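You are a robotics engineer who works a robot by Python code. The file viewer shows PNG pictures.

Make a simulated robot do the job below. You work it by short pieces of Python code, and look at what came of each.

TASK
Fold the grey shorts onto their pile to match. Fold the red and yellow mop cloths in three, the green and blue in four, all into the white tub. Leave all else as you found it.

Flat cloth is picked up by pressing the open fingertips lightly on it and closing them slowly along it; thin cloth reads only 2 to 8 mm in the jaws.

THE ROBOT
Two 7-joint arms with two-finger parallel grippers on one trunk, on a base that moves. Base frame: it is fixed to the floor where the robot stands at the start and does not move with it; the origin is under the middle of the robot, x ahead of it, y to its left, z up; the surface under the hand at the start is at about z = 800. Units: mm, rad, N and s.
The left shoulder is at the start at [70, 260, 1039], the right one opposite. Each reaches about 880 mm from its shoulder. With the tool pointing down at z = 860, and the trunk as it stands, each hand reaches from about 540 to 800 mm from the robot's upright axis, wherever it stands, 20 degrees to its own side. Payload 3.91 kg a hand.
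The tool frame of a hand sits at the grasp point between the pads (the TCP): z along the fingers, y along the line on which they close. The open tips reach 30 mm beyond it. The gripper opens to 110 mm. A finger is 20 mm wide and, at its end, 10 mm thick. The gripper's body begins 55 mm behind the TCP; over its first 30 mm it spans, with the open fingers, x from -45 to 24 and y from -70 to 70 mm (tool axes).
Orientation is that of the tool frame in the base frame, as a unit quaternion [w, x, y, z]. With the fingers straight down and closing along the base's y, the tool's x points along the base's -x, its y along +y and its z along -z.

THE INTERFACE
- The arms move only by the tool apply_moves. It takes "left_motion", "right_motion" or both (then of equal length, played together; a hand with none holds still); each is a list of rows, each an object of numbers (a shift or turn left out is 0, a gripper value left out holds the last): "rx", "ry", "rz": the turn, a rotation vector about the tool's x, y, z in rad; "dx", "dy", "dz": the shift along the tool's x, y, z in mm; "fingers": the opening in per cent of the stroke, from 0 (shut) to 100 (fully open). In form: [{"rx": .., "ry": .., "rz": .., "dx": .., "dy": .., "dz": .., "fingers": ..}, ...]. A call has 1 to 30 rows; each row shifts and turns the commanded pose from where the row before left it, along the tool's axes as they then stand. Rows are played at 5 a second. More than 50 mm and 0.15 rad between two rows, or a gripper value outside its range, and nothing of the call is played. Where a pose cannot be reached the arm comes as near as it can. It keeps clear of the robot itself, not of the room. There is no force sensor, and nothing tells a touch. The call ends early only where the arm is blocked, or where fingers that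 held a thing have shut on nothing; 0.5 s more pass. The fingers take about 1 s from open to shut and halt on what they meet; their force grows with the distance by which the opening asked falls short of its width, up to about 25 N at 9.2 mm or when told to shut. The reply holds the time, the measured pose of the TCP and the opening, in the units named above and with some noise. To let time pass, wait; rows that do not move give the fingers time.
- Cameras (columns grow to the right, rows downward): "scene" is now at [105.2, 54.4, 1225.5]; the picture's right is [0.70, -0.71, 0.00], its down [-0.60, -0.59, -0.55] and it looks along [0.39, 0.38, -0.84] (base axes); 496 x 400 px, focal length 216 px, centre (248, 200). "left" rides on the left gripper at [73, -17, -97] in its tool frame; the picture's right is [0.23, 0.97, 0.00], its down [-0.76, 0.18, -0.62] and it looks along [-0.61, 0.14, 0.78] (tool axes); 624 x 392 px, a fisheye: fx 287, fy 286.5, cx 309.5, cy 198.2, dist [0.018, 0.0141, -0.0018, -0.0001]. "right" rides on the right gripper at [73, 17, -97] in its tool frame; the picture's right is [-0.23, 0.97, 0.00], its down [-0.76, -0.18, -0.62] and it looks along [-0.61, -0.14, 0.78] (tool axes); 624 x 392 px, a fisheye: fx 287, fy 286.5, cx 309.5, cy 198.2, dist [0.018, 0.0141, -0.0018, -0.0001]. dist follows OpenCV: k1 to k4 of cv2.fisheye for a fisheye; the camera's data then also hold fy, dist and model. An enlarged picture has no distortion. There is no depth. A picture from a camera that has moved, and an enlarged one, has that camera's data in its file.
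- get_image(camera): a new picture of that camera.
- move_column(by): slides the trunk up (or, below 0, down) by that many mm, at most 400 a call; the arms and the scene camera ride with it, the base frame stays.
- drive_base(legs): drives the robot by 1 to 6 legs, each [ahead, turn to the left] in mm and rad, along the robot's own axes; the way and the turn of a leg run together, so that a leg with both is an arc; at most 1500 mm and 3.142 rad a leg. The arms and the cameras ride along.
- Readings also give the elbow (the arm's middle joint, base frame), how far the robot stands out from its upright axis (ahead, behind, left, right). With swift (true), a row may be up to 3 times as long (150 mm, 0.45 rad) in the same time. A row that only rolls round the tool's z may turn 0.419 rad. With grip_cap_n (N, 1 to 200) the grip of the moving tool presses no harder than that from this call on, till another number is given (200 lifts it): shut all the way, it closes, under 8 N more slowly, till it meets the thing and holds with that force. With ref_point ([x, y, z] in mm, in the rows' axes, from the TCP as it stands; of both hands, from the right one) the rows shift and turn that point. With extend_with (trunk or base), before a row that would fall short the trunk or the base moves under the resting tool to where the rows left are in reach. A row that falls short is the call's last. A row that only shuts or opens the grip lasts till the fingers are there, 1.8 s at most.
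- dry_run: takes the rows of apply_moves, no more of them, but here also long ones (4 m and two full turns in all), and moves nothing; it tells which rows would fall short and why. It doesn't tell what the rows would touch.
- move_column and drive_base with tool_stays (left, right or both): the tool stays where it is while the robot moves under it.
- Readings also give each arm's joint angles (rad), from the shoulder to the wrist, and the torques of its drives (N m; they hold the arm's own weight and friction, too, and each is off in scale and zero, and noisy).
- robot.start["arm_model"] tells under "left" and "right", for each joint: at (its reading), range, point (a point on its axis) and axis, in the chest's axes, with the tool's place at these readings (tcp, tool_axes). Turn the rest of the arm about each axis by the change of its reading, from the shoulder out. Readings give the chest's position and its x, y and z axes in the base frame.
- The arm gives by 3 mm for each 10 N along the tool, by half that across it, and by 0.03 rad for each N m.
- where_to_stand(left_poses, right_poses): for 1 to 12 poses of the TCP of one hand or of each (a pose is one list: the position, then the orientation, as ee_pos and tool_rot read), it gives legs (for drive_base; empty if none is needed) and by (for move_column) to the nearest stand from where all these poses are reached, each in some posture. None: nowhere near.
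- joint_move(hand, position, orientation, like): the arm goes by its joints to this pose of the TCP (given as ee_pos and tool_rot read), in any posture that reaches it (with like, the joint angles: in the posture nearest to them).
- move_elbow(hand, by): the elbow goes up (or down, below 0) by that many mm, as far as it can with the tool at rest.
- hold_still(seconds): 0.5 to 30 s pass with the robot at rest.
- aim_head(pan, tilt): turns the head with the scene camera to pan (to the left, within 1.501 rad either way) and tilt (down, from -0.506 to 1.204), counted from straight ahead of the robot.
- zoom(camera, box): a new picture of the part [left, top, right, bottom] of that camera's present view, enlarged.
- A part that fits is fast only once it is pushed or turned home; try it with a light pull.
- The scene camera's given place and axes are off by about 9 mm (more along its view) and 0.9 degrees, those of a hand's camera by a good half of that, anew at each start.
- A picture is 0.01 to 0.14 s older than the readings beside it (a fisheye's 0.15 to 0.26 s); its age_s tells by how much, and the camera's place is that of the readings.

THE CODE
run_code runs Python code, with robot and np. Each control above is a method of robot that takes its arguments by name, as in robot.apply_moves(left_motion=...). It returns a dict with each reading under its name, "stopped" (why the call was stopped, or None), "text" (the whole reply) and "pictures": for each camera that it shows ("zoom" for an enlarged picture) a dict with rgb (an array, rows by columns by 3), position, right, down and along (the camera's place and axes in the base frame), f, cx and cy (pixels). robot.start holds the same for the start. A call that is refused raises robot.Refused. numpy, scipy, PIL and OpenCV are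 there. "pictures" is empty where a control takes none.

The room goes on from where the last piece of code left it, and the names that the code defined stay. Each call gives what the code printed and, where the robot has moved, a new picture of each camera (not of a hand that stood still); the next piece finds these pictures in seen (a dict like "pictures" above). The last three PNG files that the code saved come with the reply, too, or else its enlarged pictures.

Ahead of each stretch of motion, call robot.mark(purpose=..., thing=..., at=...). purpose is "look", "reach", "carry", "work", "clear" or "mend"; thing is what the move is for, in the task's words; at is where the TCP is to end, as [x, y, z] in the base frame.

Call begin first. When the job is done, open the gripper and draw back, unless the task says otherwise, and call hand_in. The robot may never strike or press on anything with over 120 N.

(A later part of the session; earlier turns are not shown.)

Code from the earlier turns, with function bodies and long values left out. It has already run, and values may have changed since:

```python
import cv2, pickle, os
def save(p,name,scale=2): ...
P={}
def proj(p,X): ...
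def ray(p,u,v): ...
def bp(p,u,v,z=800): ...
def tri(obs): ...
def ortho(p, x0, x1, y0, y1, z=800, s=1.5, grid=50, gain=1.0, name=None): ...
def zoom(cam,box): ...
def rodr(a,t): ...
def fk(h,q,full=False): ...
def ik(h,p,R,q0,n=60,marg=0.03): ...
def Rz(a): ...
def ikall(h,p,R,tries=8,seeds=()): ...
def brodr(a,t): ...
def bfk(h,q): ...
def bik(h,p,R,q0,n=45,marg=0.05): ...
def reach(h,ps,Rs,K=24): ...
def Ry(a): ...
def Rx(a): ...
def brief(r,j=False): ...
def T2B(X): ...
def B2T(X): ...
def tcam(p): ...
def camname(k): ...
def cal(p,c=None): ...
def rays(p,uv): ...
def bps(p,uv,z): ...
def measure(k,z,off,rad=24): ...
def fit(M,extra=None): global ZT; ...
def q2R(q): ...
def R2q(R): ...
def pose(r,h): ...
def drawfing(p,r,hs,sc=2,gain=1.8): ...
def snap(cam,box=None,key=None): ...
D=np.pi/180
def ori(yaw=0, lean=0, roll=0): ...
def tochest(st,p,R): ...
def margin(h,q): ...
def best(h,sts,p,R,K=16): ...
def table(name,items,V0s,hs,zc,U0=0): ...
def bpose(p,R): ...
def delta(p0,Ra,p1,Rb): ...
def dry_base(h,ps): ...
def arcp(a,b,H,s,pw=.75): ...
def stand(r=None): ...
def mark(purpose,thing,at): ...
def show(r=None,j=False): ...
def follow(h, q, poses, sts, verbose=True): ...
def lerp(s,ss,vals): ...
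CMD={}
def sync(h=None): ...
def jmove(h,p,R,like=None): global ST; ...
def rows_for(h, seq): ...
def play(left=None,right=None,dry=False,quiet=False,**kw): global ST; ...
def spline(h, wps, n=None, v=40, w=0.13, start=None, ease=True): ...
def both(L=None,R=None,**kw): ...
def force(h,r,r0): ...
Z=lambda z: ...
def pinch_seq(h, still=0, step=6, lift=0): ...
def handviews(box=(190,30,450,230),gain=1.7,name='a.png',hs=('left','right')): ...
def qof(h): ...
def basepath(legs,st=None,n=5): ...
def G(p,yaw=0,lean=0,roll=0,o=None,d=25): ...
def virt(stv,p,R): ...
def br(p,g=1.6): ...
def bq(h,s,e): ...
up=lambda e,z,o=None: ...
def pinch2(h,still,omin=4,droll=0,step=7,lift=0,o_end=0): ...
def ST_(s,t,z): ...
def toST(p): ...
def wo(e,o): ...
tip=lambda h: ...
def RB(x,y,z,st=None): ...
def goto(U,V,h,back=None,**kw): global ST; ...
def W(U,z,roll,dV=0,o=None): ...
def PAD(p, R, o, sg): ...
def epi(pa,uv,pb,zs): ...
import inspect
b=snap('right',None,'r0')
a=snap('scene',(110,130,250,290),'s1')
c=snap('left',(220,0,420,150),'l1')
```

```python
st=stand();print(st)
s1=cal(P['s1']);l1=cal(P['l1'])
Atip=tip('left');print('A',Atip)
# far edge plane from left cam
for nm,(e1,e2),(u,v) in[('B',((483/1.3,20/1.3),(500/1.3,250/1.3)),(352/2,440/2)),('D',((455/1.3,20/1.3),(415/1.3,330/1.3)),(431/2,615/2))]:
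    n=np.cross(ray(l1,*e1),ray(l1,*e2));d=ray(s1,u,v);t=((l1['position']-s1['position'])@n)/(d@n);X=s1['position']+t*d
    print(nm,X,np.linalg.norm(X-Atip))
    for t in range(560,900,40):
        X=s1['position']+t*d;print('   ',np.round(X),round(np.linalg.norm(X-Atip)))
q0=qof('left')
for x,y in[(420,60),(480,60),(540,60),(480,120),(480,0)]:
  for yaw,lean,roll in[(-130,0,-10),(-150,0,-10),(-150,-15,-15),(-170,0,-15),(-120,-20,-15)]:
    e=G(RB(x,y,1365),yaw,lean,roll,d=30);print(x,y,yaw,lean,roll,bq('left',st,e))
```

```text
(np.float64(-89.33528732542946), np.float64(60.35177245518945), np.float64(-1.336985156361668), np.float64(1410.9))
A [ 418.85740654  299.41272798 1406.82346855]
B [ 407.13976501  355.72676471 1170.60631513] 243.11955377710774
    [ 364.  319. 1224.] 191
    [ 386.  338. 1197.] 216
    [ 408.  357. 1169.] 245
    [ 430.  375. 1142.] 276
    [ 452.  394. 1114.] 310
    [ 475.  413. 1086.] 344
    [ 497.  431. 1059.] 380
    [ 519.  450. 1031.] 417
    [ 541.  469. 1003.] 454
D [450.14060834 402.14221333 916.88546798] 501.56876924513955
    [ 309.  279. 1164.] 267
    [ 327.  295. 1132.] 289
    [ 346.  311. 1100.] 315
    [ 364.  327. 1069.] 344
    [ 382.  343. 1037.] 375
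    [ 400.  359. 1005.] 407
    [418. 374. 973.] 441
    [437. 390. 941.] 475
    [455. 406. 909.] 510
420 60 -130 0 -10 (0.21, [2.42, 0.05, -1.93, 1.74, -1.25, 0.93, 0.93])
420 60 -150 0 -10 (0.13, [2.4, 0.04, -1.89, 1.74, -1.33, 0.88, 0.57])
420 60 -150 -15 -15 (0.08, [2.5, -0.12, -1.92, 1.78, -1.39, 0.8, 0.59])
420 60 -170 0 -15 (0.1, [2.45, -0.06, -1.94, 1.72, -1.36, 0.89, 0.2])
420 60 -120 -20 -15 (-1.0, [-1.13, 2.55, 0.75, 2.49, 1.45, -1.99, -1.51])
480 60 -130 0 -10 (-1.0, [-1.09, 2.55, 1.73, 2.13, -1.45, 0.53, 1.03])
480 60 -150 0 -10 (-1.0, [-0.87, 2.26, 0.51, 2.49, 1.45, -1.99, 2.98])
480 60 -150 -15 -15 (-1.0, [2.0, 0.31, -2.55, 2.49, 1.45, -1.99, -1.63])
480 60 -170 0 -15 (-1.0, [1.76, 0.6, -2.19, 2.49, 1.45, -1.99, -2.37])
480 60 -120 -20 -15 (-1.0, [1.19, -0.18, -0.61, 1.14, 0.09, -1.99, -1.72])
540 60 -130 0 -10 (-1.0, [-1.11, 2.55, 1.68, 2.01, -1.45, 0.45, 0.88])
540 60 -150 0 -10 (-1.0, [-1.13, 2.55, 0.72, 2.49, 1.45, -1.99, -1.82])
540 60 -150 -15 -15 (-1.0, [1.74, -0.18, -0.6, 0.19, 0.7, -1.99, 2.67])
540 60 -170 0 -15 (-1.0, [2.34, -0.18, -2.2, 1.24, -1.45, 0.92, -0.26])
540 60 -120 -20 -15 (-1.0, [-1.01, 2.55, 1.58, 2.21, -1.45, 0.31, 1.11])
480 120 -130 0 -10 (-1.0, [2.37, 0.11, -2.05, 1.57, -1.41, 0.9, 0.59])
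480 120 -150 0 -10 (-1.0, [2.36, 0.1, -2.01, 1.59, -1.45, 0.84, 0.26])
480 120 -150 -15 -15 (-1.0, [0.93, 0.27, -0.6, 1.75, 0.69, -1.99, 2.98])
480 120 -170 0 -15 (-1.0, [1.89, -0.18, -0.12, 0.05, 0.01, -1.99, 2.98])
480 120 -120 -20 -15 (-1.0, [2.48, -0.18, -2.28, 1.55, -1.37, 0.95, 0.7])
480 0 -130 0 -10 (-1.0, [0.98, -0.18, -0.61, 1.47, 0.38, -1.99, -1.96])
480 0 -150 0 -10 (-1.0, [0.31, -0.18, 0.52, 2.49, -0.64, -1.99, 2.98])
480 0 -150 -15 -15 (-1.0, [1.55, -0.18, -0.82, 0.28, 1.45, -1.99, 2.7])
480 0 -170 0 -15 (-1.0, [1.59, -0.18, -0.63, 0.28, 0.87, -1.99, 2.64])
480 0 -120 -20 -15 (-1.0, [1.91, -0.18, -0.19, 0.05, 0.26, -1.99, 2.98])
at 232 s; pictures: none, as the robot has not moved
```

```python
for x,y in[(400,80),(420,50),(380,40)]:
  for yaw,lean,roll in[(-185,0,-8),(-210,8,-8),(-230,10,0)]:
    e=G(RB(x,y,1365),yaw,lean,roll,d=30);print(x,y,yaw,lean,roll,bq('left',st,e))
for x,y in[(400,-120),(400,50),(440,50),(360,50)]:
  for yaw,lean in[(60,70),(90,70),(120,70),(90,45),(90,90)]:
    e=G(RB(x,y,1100),yaw,lean,0,d=30);print('R',x,y,yaw,lean,bq('right',st,e))
```

```text
400 80 -185 0 -8 (0.31, [2.53, 0.11, -1.94, 1.96, -1.12, 0.81, 0.17])
400 80 -210 8 -8 (0.08, [2.41, 0.08, -1.81, 1.87, -1.38, 0.84, -0.39])
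400 80 -230 10 0 (0.3, [2.49, 0.1, -1.97, 1.87, -1.15, 0.92, -0.71])
420 50 -185 0 -8 (0.22, [2.48, 0.02, -1.92, 1.82, -1.19, 0.82, 0.09])
420 50 -210 8 -8 (0.17, [2.47, -0.03, -1.96, 1.74, -1.24, 0.91, -0.42])
420 50 -230 10 0 (0.11, [2.38, 0.02, -1.87, 1.7, -1.35, 0.89, -0.84])
380 40 -185 0 -8 (0.21, [2.44, 0.04, -1.76, 1.92, -1.26, 0.8, 0.23])
380 40 -210 8 -8 (0.19, [2.47, -0.01, -1.84, 1.85, -1.23, 0.89, -0.26])
380 40 -230 10 0 (0.22, [2.5, 0.02, -1.92, 1.86, -1.09, 0.94, -0.6])
R 400 -120 60 70 (0.18, [0.62, 1.09, -1.38, 2.34, 0.01, -0.26, 0.85])
R 400 -120 90 70 (0.49, [0.45, 0.85, -0.63, 2.02, -0.96, 0.3, 0.74])
R 400 -120 120 70 (0.62, [1.2, 0.77, -1.59, 1.67, -0.84, 0.86, 0.49])
R 400 -120 90 45 (0.31, [0.9, 0.85, -1.0, 2.2, -1.12, -0.0, 1.12])
R 400 -120 90 90 (0.68, [0.32, 0.81, -0.65, 1.83, -0.78, 0.65, 0.56])
R 400 50 60 70 (0.26, [0.05, 0.13, -0.39, 2.26, -1.01, -0.72, 0.7])
R 400 50 90 70 (0.52, [0.58, 0.47, -0.85, 1.99, -0.91, -0.07, 0.84])
R 400 50 120 70 (0.62, [1.22, 0.42, -1.67, 1.63, -0.57, 0.65, 0.78])
R 400 50 90 45 (0.43, [1.09, 0.42, -1.29, 2.08, -1.03, -0.27, 1.36])
R 400 50 90 90 (0.68, [0.44, 0.48, -0.87, 1.83, -0.66, 0.29, 0.6])
R 440 50 60 70 (0.36, [0.17, 0.16, -0.42, 2.15, -0.96, -0.67, 0.72])
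R 440 50 90 70 (0.65, [0.72, 0.49, -0.98, 1.87, -0.81, 0.03, 0.84])
R 440 50 120 70 (0.57, [1.26, 0.37, -1.69, 1.46, -0.59, 0.77, 0.74])
R 440 50 90 45 (0.56, [1.24, 0.43, -1.46, 1.95, -0.86, -0.15, 1.31])
R 440 50 90 90 (0.78, [0.89, 0.58, -1.59, 1.73, -0.0, 0.43, 0.88])
R 360 50 60 70 (0.17, [0.47, 0.56, -1.34, 2.35, 0.03, -0.77, 0.61])
R 360 50 90 70 (0.4, [0.43, 0.42, -0.7, 2.11, -1.05, -0.17, 0.85])
R 360 50 120 70 (0.67, [1.16, 0.47, -1.62, 1.77, -0.59, 0.53, 0.8])
R 360 50 90 45 (0.31, [1.0, 0.39, -1.2, 2.21, -1.15, -0.38, 1.45])
R 360 50 90 90 (0.58, [0.24, 0.4, -0.63, 1.93, -0.88, 0.18, 0.53])
at 232 s; pictures: none, as the robot has not moved
```

```python
Lw=[G(RB(470,170,1385),-125,18,0,d=30),G(RB(410,70,1368),-190,0,-8,d=30)]
Rw=[G(RB(430,-150,1105),85,68,0,o=50,d=30)]
sq=both(Lw,Rw,v=26,w=.11);print(len(sq['left']))
if play(**sq,dry=True):
    mark('work','red mop cloth',Lw[-1][0]);play(**sq)
    ST=robot.hold_still(seconds=2.0);show(j=True)
    a=snap('scene',None,'s0');b=snap('right',None,'r0')
```

```text
23
dry: every row is in reach
t 237.6 stopped: None stand [-8.9200e+01  6.0200e+01 -1.3000e+00  1.4105e+03]
  left [ 321.1  115.4 1398.1] yaw,lean,roll [ 1.7e+02  1.0e-01 -8.0e+00] open 0.7 elbow [ 195.  304. 1727.]
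  right [ 335.3 -128.2 1115.7] yaw,lean,roll [85.1 67.8 -0.2] open 48.7 elbow [ 150. -525. 1319.]
t 240.0 stopped: None stand [-8.9400e+01  6.0200e+01 -1.3000e+00  1.4105e+03]
  left [ 321.1  115.6 1398.3] yaw,lean,roll [ 1.701e+02  1.000e-01 -8.000e+00] open 0.7 elbow [ 195.  304. 1727.]
     q [2.594, 0.049, -2.047, 1.92, -0.99, 0.846, 0.087] tau [14.89, 4.61, 4.64, -5.1, -0.2, -0.02, 0.0]
  right [ 335.3 -128.2 1115.9] yaw,lean,roll [85.1 67.8 -0.2] open 48.7 elbow [ 150. -525. 1319.]
     q [1.121, 1.082, -1.655, 2.012, -0.284, 0.377, 0.92] tau [14.7, 4.51, 6.99, 3.57, 1.5, 0.52, -0.13]
at 241 s; pictures: scene, right, left
```

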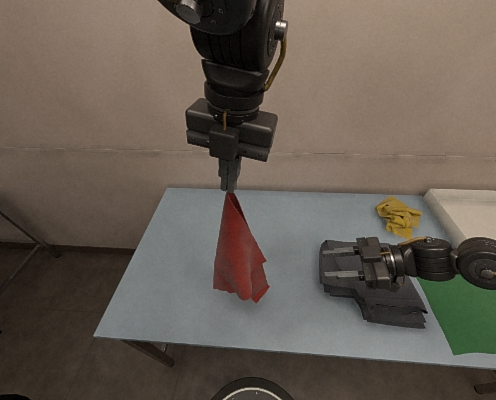

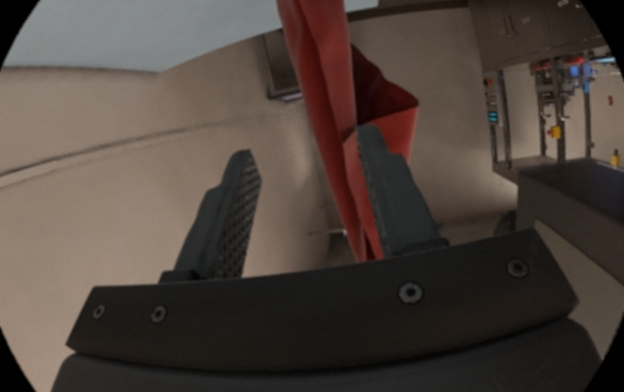

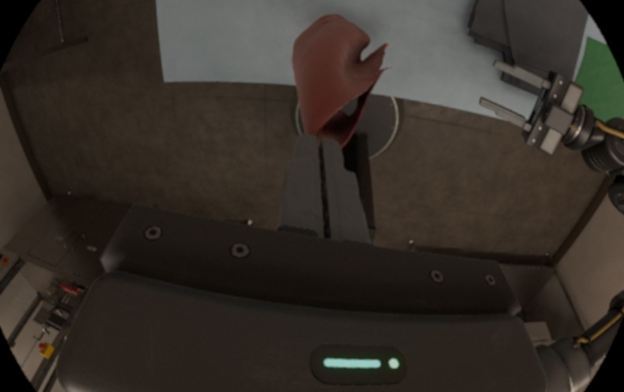

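```python
a=snap('scene',(195,185,305,310),'s1');b=snap('right',(250,20,450,260),'r1');c=snap('left',(270,0,420,160),'l1')
save(br(a,1.8),'a.png',2);save(br(b,1.8),'b.png',1.3);save(br(c,2),'c.png',1.3)
```

```text
at 247 s; pictures: a.png, b.png, c.png
```

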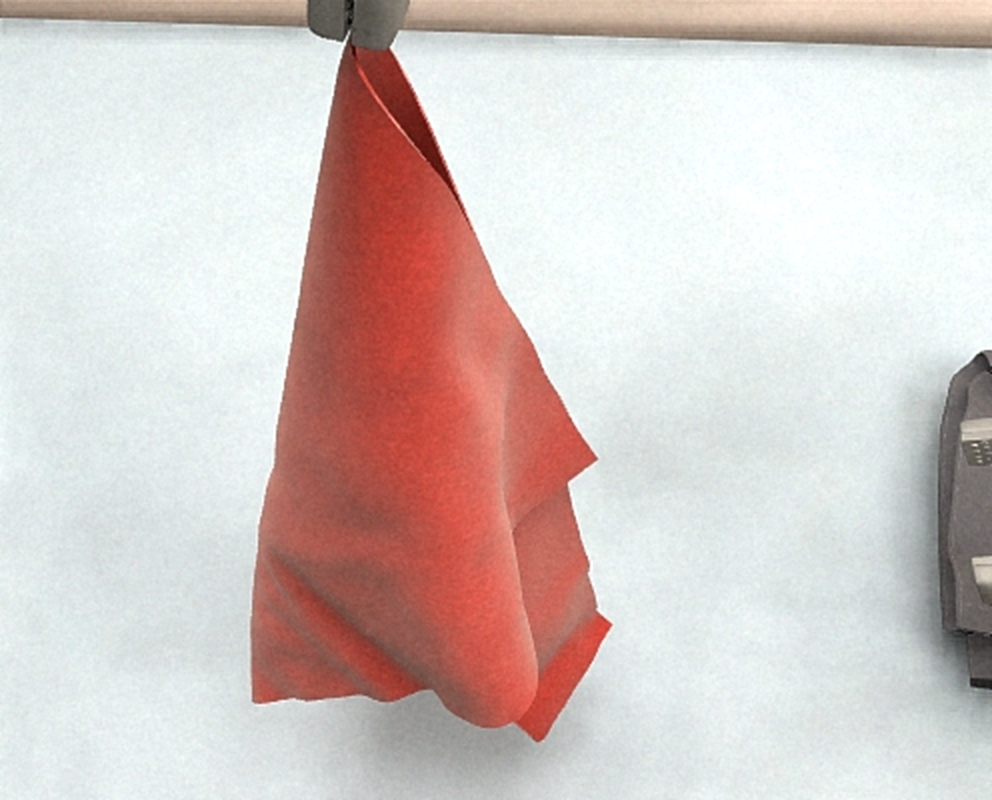

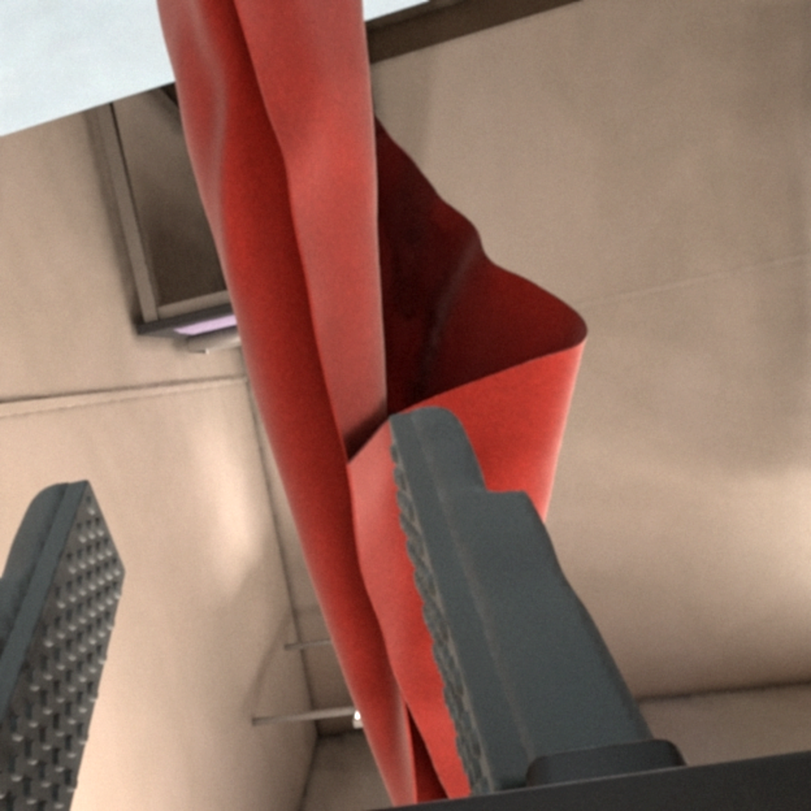

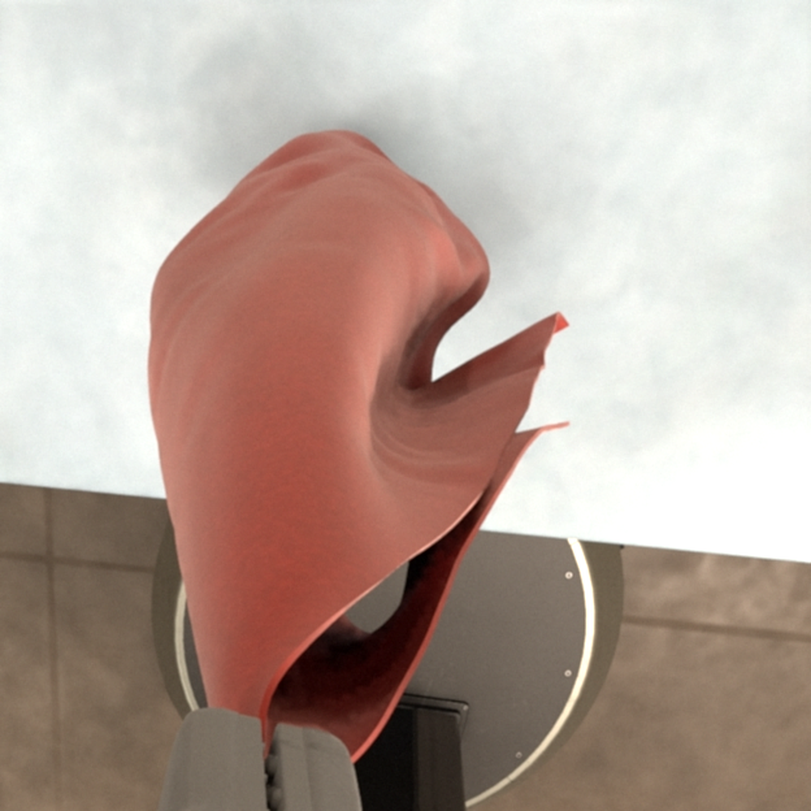

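```python
s1=cal(P['s1']);r1=cal(P['r1']);l1=cal(P['l1'])
Atip=tip('left')
B,res=tri([(s1,597/2,459/2),(r1,349/1.3,462/1.3),(l1,568/1.3,424/1.3)]);print('B',B,res,np.linalg.norm(B-Atip))
Dc,res=tri([(s1,611/2,626/2),(l1,568/1.3,324/1.3)]);print('D',Dc,res,np.linalg.norm(Dc-Atip))
# points of edge BC: right-cam pixels vs scene line
def onplane(pa,uv,pb,e1,e2):
    n=np.cross(ray(pb,*e1),ray(pb,*e2));d=ray(pa,*uv);t=((pb['position']-pa['position'])@n)/(d@n);return pa['position']+t*d
for uv in[(370,438),(390,415),(440,395),(500,370)]:
    print('BC',onplane(r1,np.array(uv)/1.3,s1,(597/2,459/2),(510/2,527/2)))
for uv in[(355,540),(375,620),(400,690)]:
    print('AB',onplane(r1,np.array(uv)/1.3,s1,(597/2,459/2),(500/2,290/2)))
for uv in[(345,440),(320,340),(290,180)]:
    print('AD',onplane(r1,np.array(uv)/1.3,l1,(545/1.3,365/1.3),(500/1.3,470/1.3)))
```

```text
B [ 334.26302869   48.1314899  1119.69118376] [array([-3.6,  7.2]), array([-2.4,  7.7]), array([ 7.6, -8.5])] 258.9960076720753
D [341.97646562  34.52692247 965.26418245] [array([-1.5,  0.2]), array([ 2.9, -0.2])] 412.34090222863676
BC [ 325.30017054   66.32923623 1111.35827578]
BC [ 317.37816123   78.00336942 1105.42562047]
BC [ 297.92489655   99.70340026 1102.86798379]
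BC [ 271.67113575  129.20713669 1099.04080221]
AB [ 335.40130512   50.94437324 1144.26651313]
AB [ 334.09646143   61.94402404 1178.19288036]
AB [ 329.72641071   71.03692062 1211.48836751]
AD [ 333.89599057   62.19883227 1110.06130851]
AD [ 336.06988151   56.33934922 1075.25815585]
AD [ 336.119168     48.87616344 1026.85184738]
at 247 s; pictures: none, as the robot has not moved
```

```python
Rg=ori(106,76,0);ad=np.array([np.cos(106*D),np.sin(106*D),0]);nf=np.array([ad[1],-ad[0],0])
Bg=B+Z(5)
pre=PAD(Bg+5*nf-24*Rg[:,2],Rg,34,-1)
sq=spline('right',[pre],v=25)
if play(right=sq,dry=True):
    mark('reach','red mop cloth',PAD(Bg+4*nf+12*Rg[:,2],Rg,34,-1)[0]);play(right=sq)
    a=snap('scene',(225,215,335,310),'s1');b=snap('right',(230,50,430,250),'r1');c=snap('left',(320,10,450,140),'l1')
    save(br(a,1.6),'a.png',2);save(br(b,1.8),'b.png',1.3);save(br(c,1.7),'c.png',1.3)
```

```text
dry: every row is in reach
t 250.2 stopped: None stand [-8.9500e+01  6.0100e+01 -1.3000e+00  1.4109e+03]
  left [ 321.5  115.8 1398.2] yaw,lean,roll [ 1.701e+02  1.000e-01 -8.000e+00] open 0.7 elbow [ 197.  305. 1727.]
  right [ 337.    -5.7 1137.5] yaw,lean,roll [106.3  75.8   0. ] open 34.1 elbow [ 252. -434. 1298.]
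at 252 s; pictures: scene, right, a.png, b.png, c.png
```

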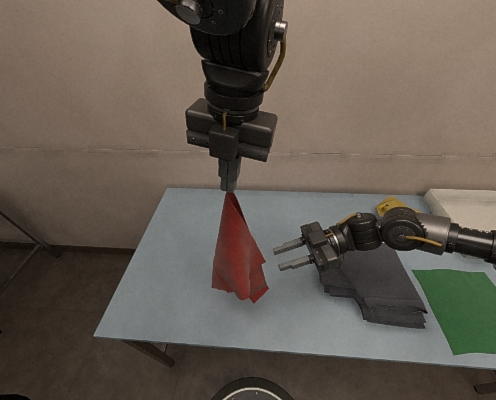

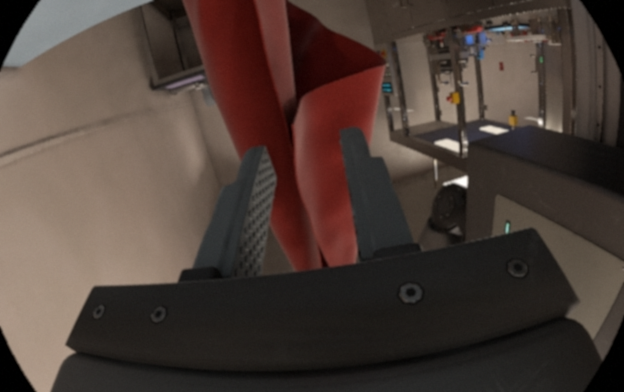

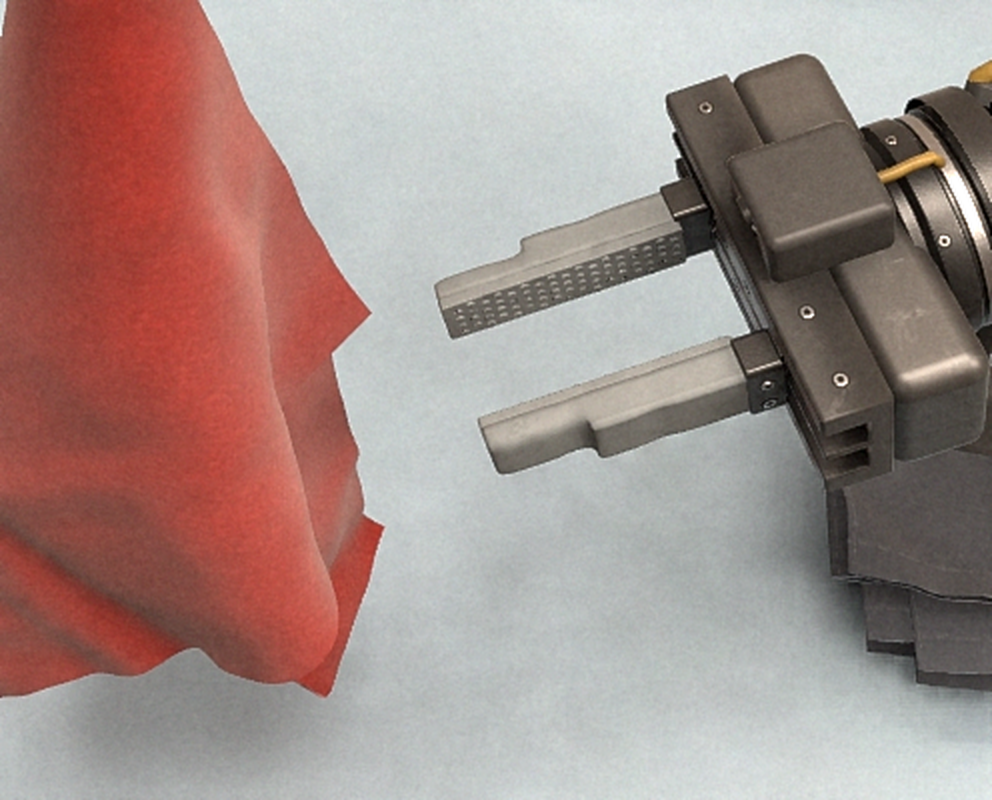

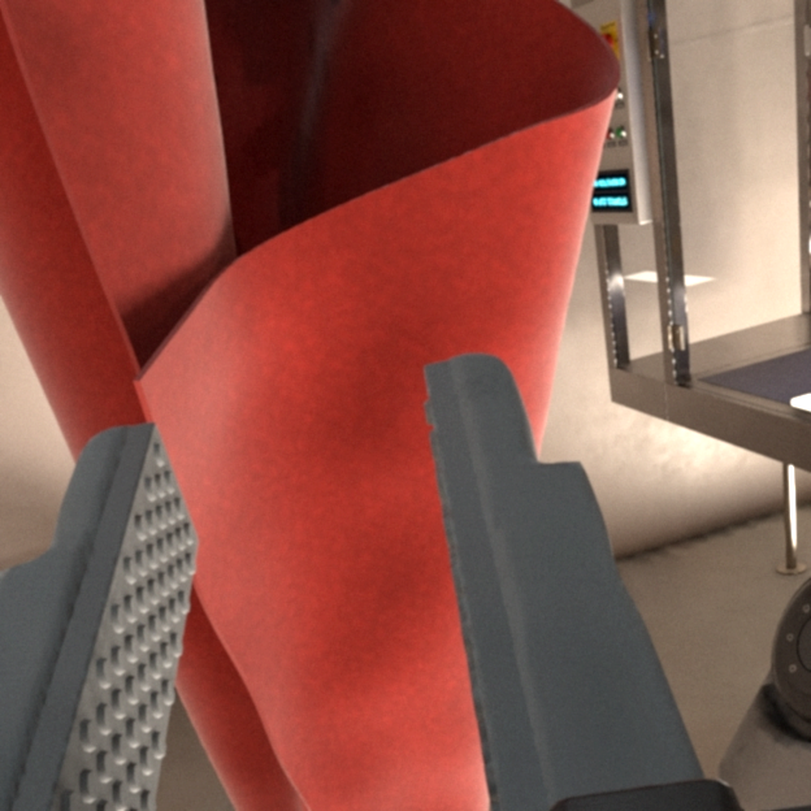

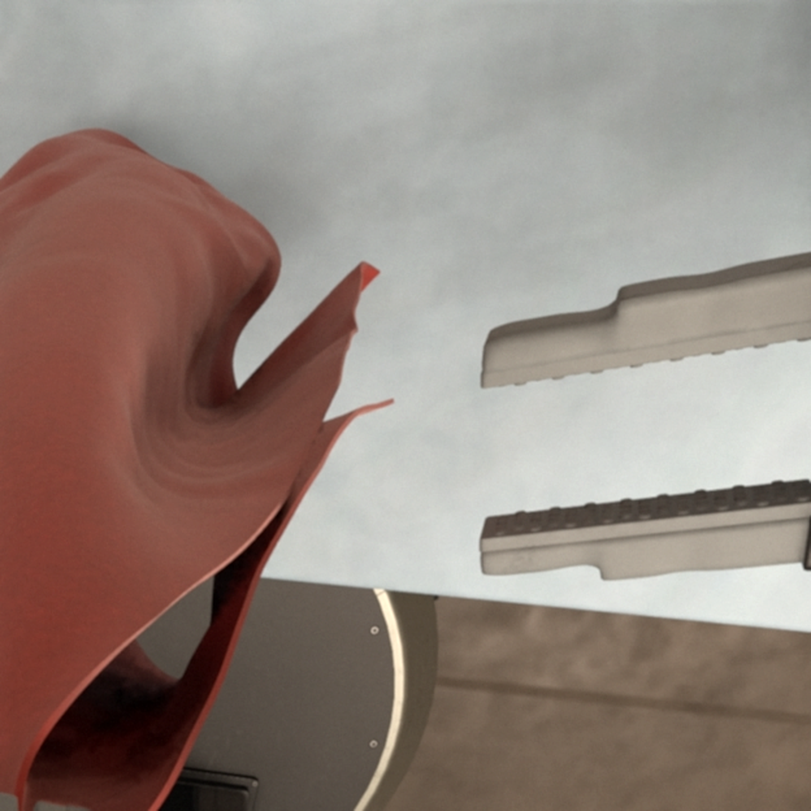

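```python
s1=cal(P['s1']);r1=cal(P['r1']);l1=cal(P['l1'])
p,R=pose(ST,'right');T=lambda X:np.round(R.T@(X-p),1)
B,res=tri([(s1,371/2,314/2),(r1,137/1.3,381/1.3),(l1,393/1.3,402/1.3)]);print('B',B,T(B),res)
for pr in[((s1,371/2,314/2),(r1,137/1.3,381/1.3)),((l1,393/1.3,402/1.3),(r1,137/1.3,381/1.3)),((s1,371/2,314/2),(l1,393/1.3,402/1.3))]:print(T(tri(pr)[0]))
F,res=tri([(s1,442/2,308/2),(r1,196/1.3,540/1.3),(l1,483/1.3,386/1.3)]);print('far pad upper corner',T(F),res)
for pr in[((s1,442/2,308/2),(r1,196/1.3,540/1.3)),((l1,483/1.3,386/1.3),(r1,196/1.3,540/1.3)),((s1,442/2,308/2),(l1,483/1.3,386/1.3))]:print(T(tri(pr)[0]))
for uv in[(135,365),(110,310),(60,180)]:
    print('AD',T(onplane(r1,np.array(uv)/1.3,l1,(335/1.3,385/1.3),(305/1.3,455/1.3))))
```

```text
B [ 347.60368233   48.59860214 1121.41848411] [  3.5 -25.4  51.6] [array([-1.9,  7.1]), array([ 1.5, 13.8]), array([  4.2, -10.6])]
[  5.  -27.2  50.5]
[  5.6 -23.6  52.9]
[ -6.5 -24.   50.1]
far pad upper corner [ -6.8 -20.3  29.2] [array([-3. , -2.4]), array([-15.9,  -5.1]), array([ 4.6, 13.9])]
[ -7.7 -17.5  28. ]
[ -9.4 -21.7  31. ]
[  1.5 -23.   29.7]
AD [  2.5 -28.8  67.1]
AD [ 12.  -29.7  67.4]
AD [ 31.8 -30.4  68.6]
at 252 s; pictures: none, as the robot has not moved
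```

```python
def redmask(im):
    im=im.astype(float);return (im[...,0]>1.25*im[...,1])&(im[...,0]>40)
ST=robot.hold_still(seconds=3)
ims=[]
for i in range(6):
    c=snap('left',(350,45,410,105),'l1');ims.append(cv2.resize(br(c,1.7),(312,312)))
save(np.concatenate([np.concatenate(ims[:3],1),np.concatenate(ims[3:],1)]),'a.png',1)
b=snap('right',(230,50,430,250),'r1');save(br(b,1.8),'b.png',1.3)
```

```text
at 257 s; pictures: scene, a.png, b.png
```

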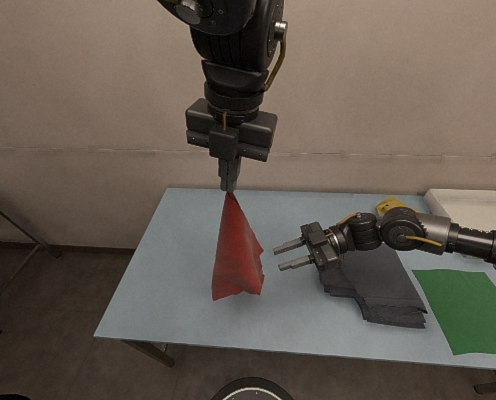

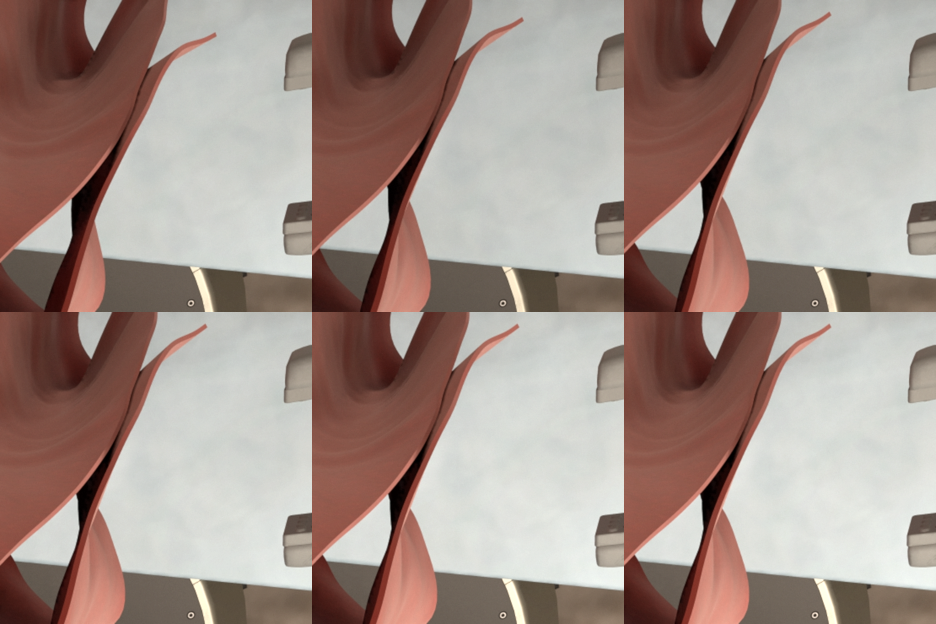

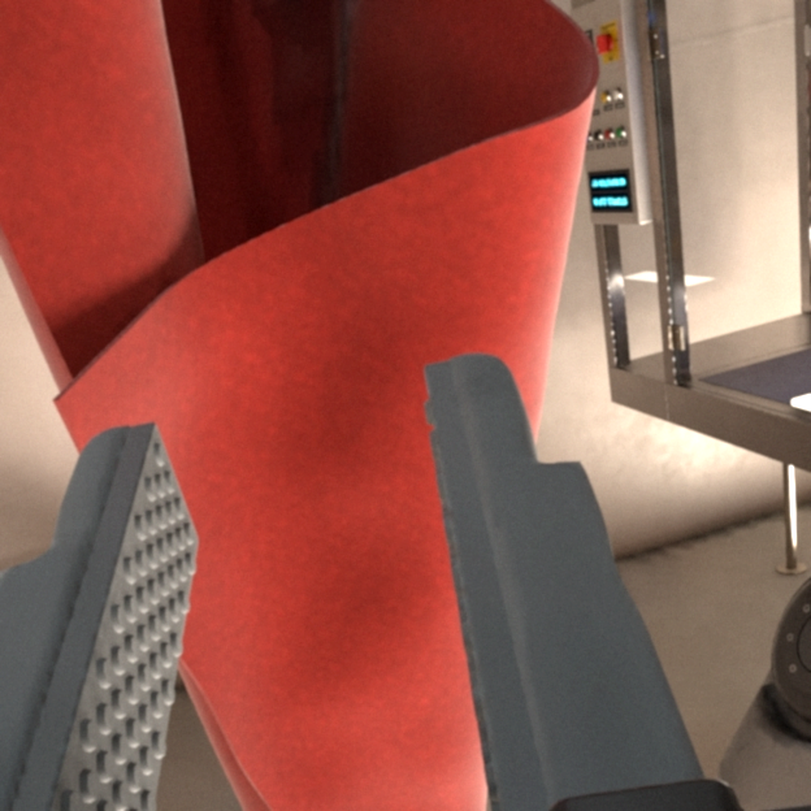

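```python
a=snap('scene',(225,215,335,310),'s1');b=snap('right',(230,50,430,250),'r1');c=snap('left',(320,10,450,140),'l1')
save(br(a,1.6),'a.png',2);save(br(b,1.8),'b.png',1.3);save(br(c,1.7),'c.png',1.3)
```

```text
at 257 s; pictures: a.png, b.png, c.png
```

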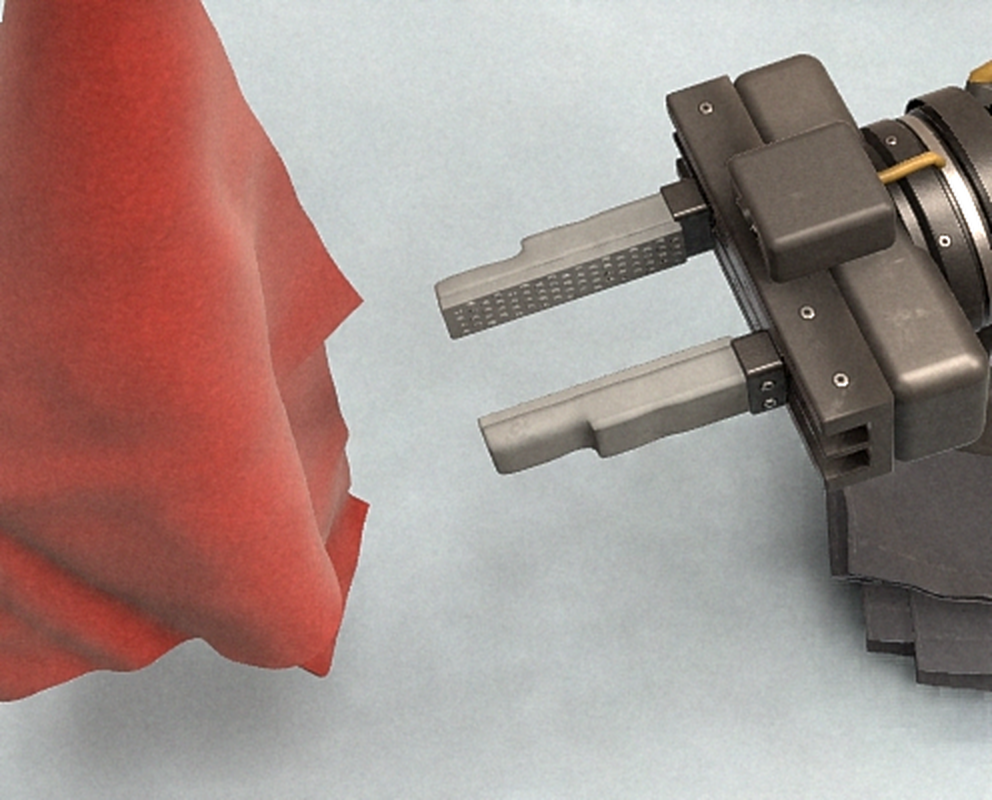

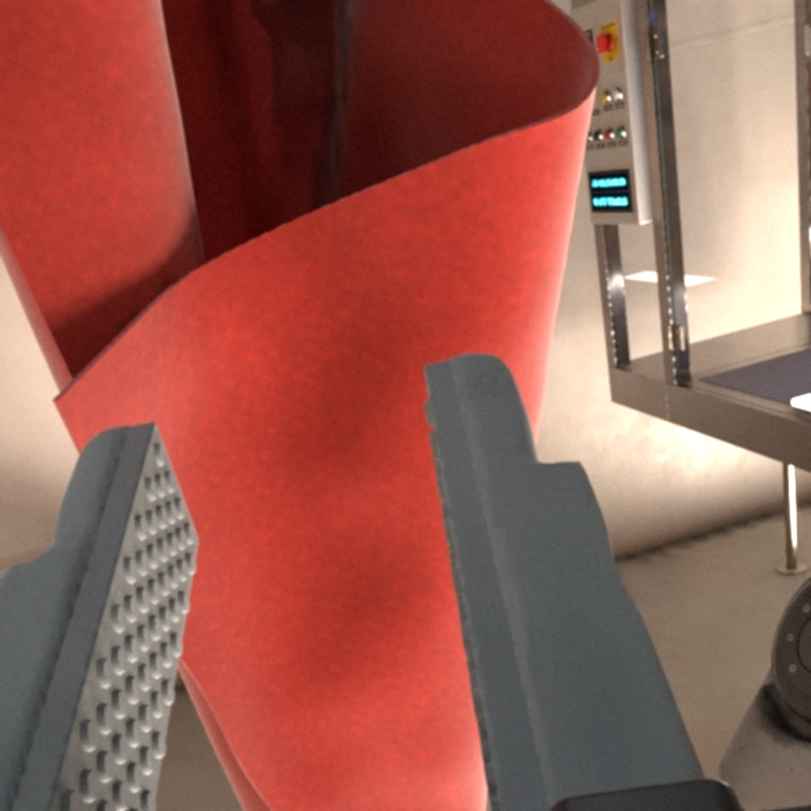

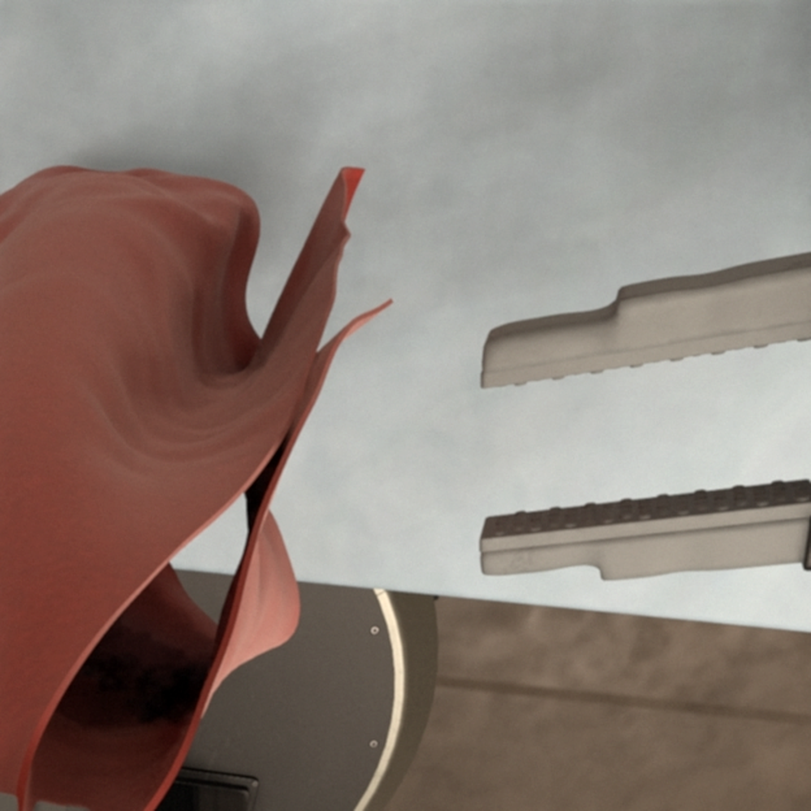

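```python
s1=cal(P['s1']);r1=cal(P['r1']);l1=cal(P['l1'])
p,R=pose(ST,'right')
B,res=tri([(s1,362/2,301/2),(r1,55/1.3,401/1.3),(l1,392/1.3,301/1.3)]);print('B',B,T(B),res)
for uv in[(100,360),(160,295),(205,263),(300,215)]:
    print('BC',T(onplane(r1,np.array(uv)/1.3,s1,(362/2,301/2),(272/2,385/2))))
for uv in[(68,378),(30,300)]:
    print('AD',T(onplane(r1,np.array(uv)/1.3,l1,(338/1.3,280/1.3),(300/1.3,395/1.3))))
print(T(tip('left')))
```

```text
B [ 361.89596262   52.18102875 1117.47323175] [  7.5 -39.9  52. ] [array([-3.1, -3.7]), array([-13.9,  -5.8]), array([ 3.5, 15. ])]
BC [  7.1 -31.5  60.4]
BC [  8.9 -23.5  77.9]
BC [  8.5 -17.   89.9]
BC [  5.1  -1.3 116. ]
AD [  1.6 -41.   69.7]
AD [ 15.1 -42.3  70.8]
[-254.3  -21.3   65.1]
at 257 s; pictures: none, as the robot has not moved
```

```python
Bt=p+R@np.array([4.5-9,-37,53])
Rg=ori(122,76,0);ad=Rg[:,2];nf=-Rg[:,1]
wp=[PAD(Bt+5*nf-10*ad,Rg,30,-1),PAD(Bt+4*nf+9*ad,Rg,30,-1),PAD(Bt-5*nf+19*ad,Rg,26,-1)]
sq=spline('right',wp,v=8,w=.09);print(len(sq))
if play(right=sq,dry=True):
    play(right=sq,quiet=True);play(right=pinch_seq('right',-1,step=7))
    a=snap('scene',(225,215,335,310),'s1');b=snap('right',(230,50,430,250),'r1');c=snap('left',(320,10,450,140),'l1')
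    save(br(a,1.6),'a.png',2);save(br(b,1.8),'b.png',1.3);save(br(c,1.7),'c.png',1.3)
```

```text
12
dry: every row is in reach
t 262.1 stopped: None stand [-8.9200e+01  6.0400e+01 -1.3000e+00  1.4109e+03]
  left [ 321.7  116.1 1398.1] yaw,lean,roll [ 1.701e+02  1.000e-01 -8.000e+00] open 0.7 elbow [ 197.  305. 1727.]
  right [ 357.5   41.6 1131.1] yaw,lean,roll [ 1.221e+02  7.600e+01 -1.000e-01] open 0.0 elbow [ 310. -347. 1310.]
at 263 s; pictures: scene, right, a.png, b.png, c.png
```

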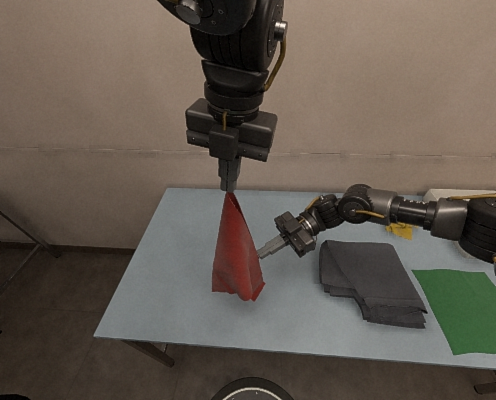

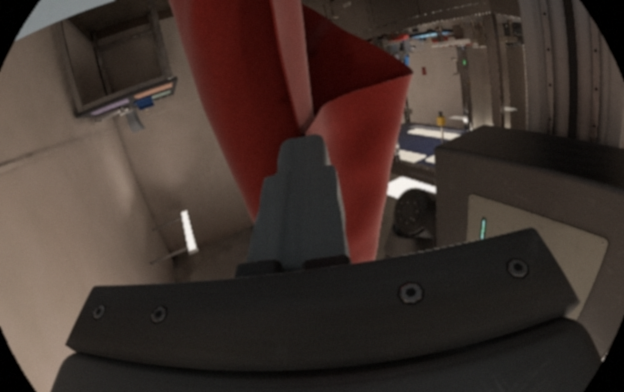

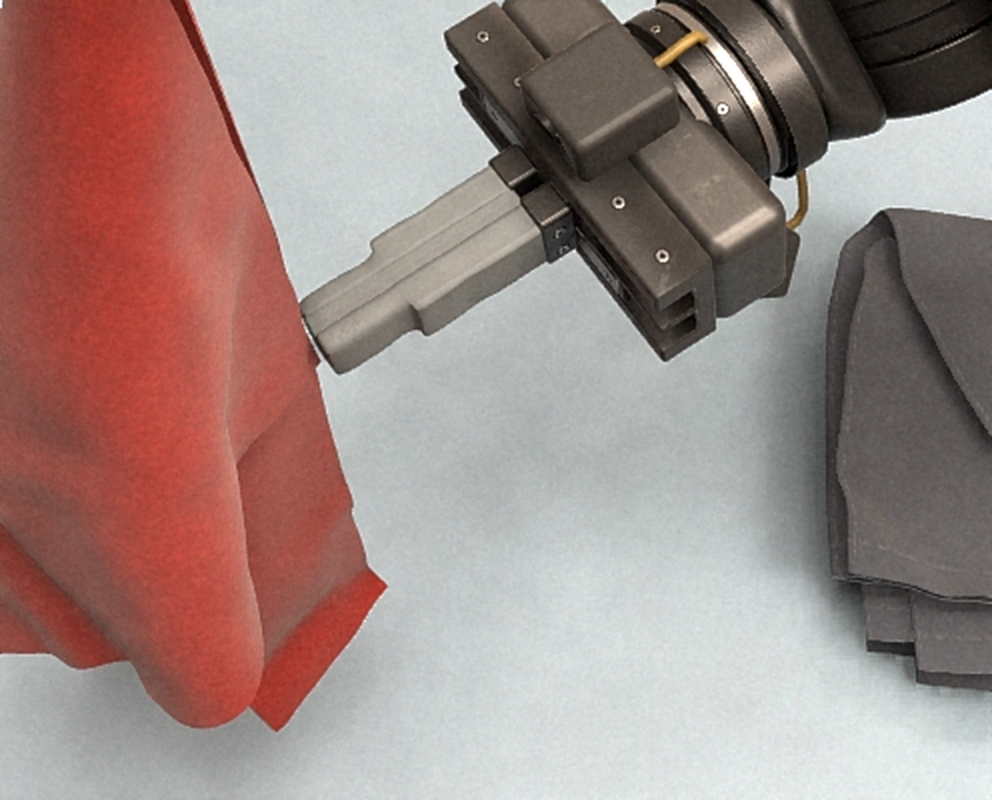

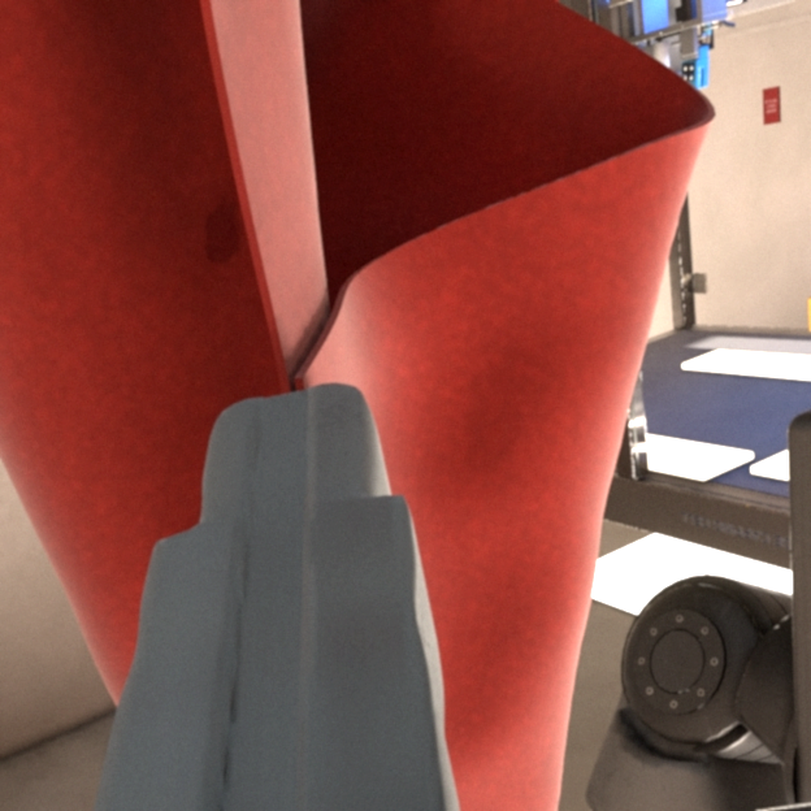

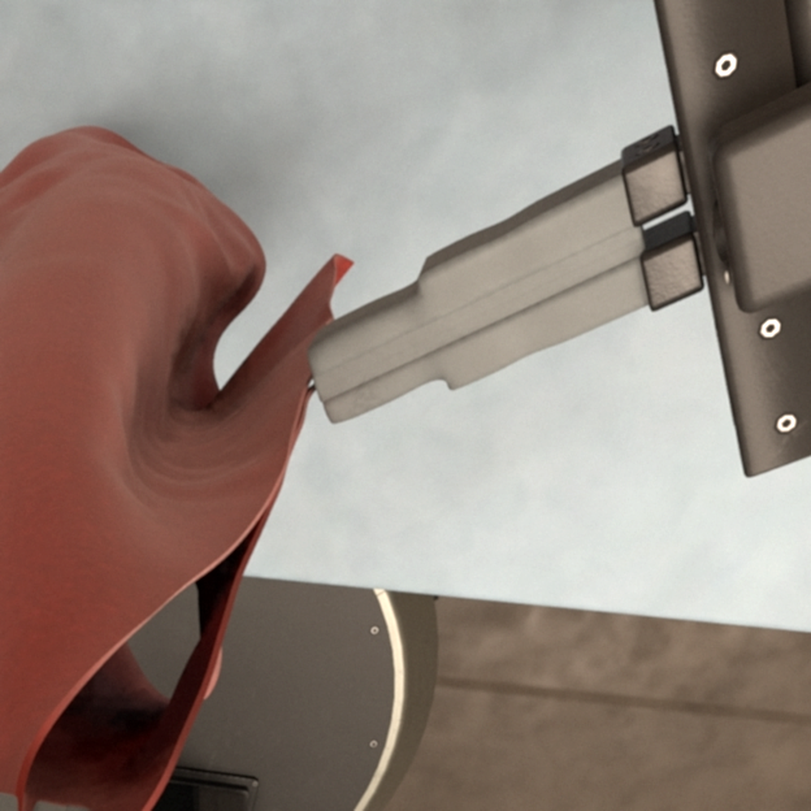

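```python
Rg=ori(112,76,0)
e=PAD(Bt+4*nf-24*Rg[:,2],Rg,34,-1)
mark('mend','red mop cloth',e[0])
p0,R0_=CMD['right']
play(right=spline('right',[(p0-18*R0_[:,2],R0_,8),e],v=14))
ST=robot.hold_still(seconds=8)
def views():
    a=snap('scene',(225,215,335,310),'s1');b=snap('right',(230,50,430,250),'r1');c=snap('left',(320,10,450,140),'l1')
    save(br(a,1.6),'a.png',2);save(br(b,1.8),'b.png',1.3);save(br(c,1.7),'c.png',1.3)
views()
```

```text
t 264.9 stopped: None stand [-8.9200e+01  6.0500e+01 -1.3000e+00  1.4109e+03]
  left [ 321.8  116.3 1398.1] yaw,lean,roll [170.1   0.2  -7.9] open 0.7 elbow [ 197.  305. 1727.]
  right [ 364.8    1.5 1141.8] yaw,lean,roll [112.   75.8  -0. ] open 33.8 elbow [ 277. -405. 1306.]
at 273 s; pictures: scene, right, a.png, b.png, c.png
```

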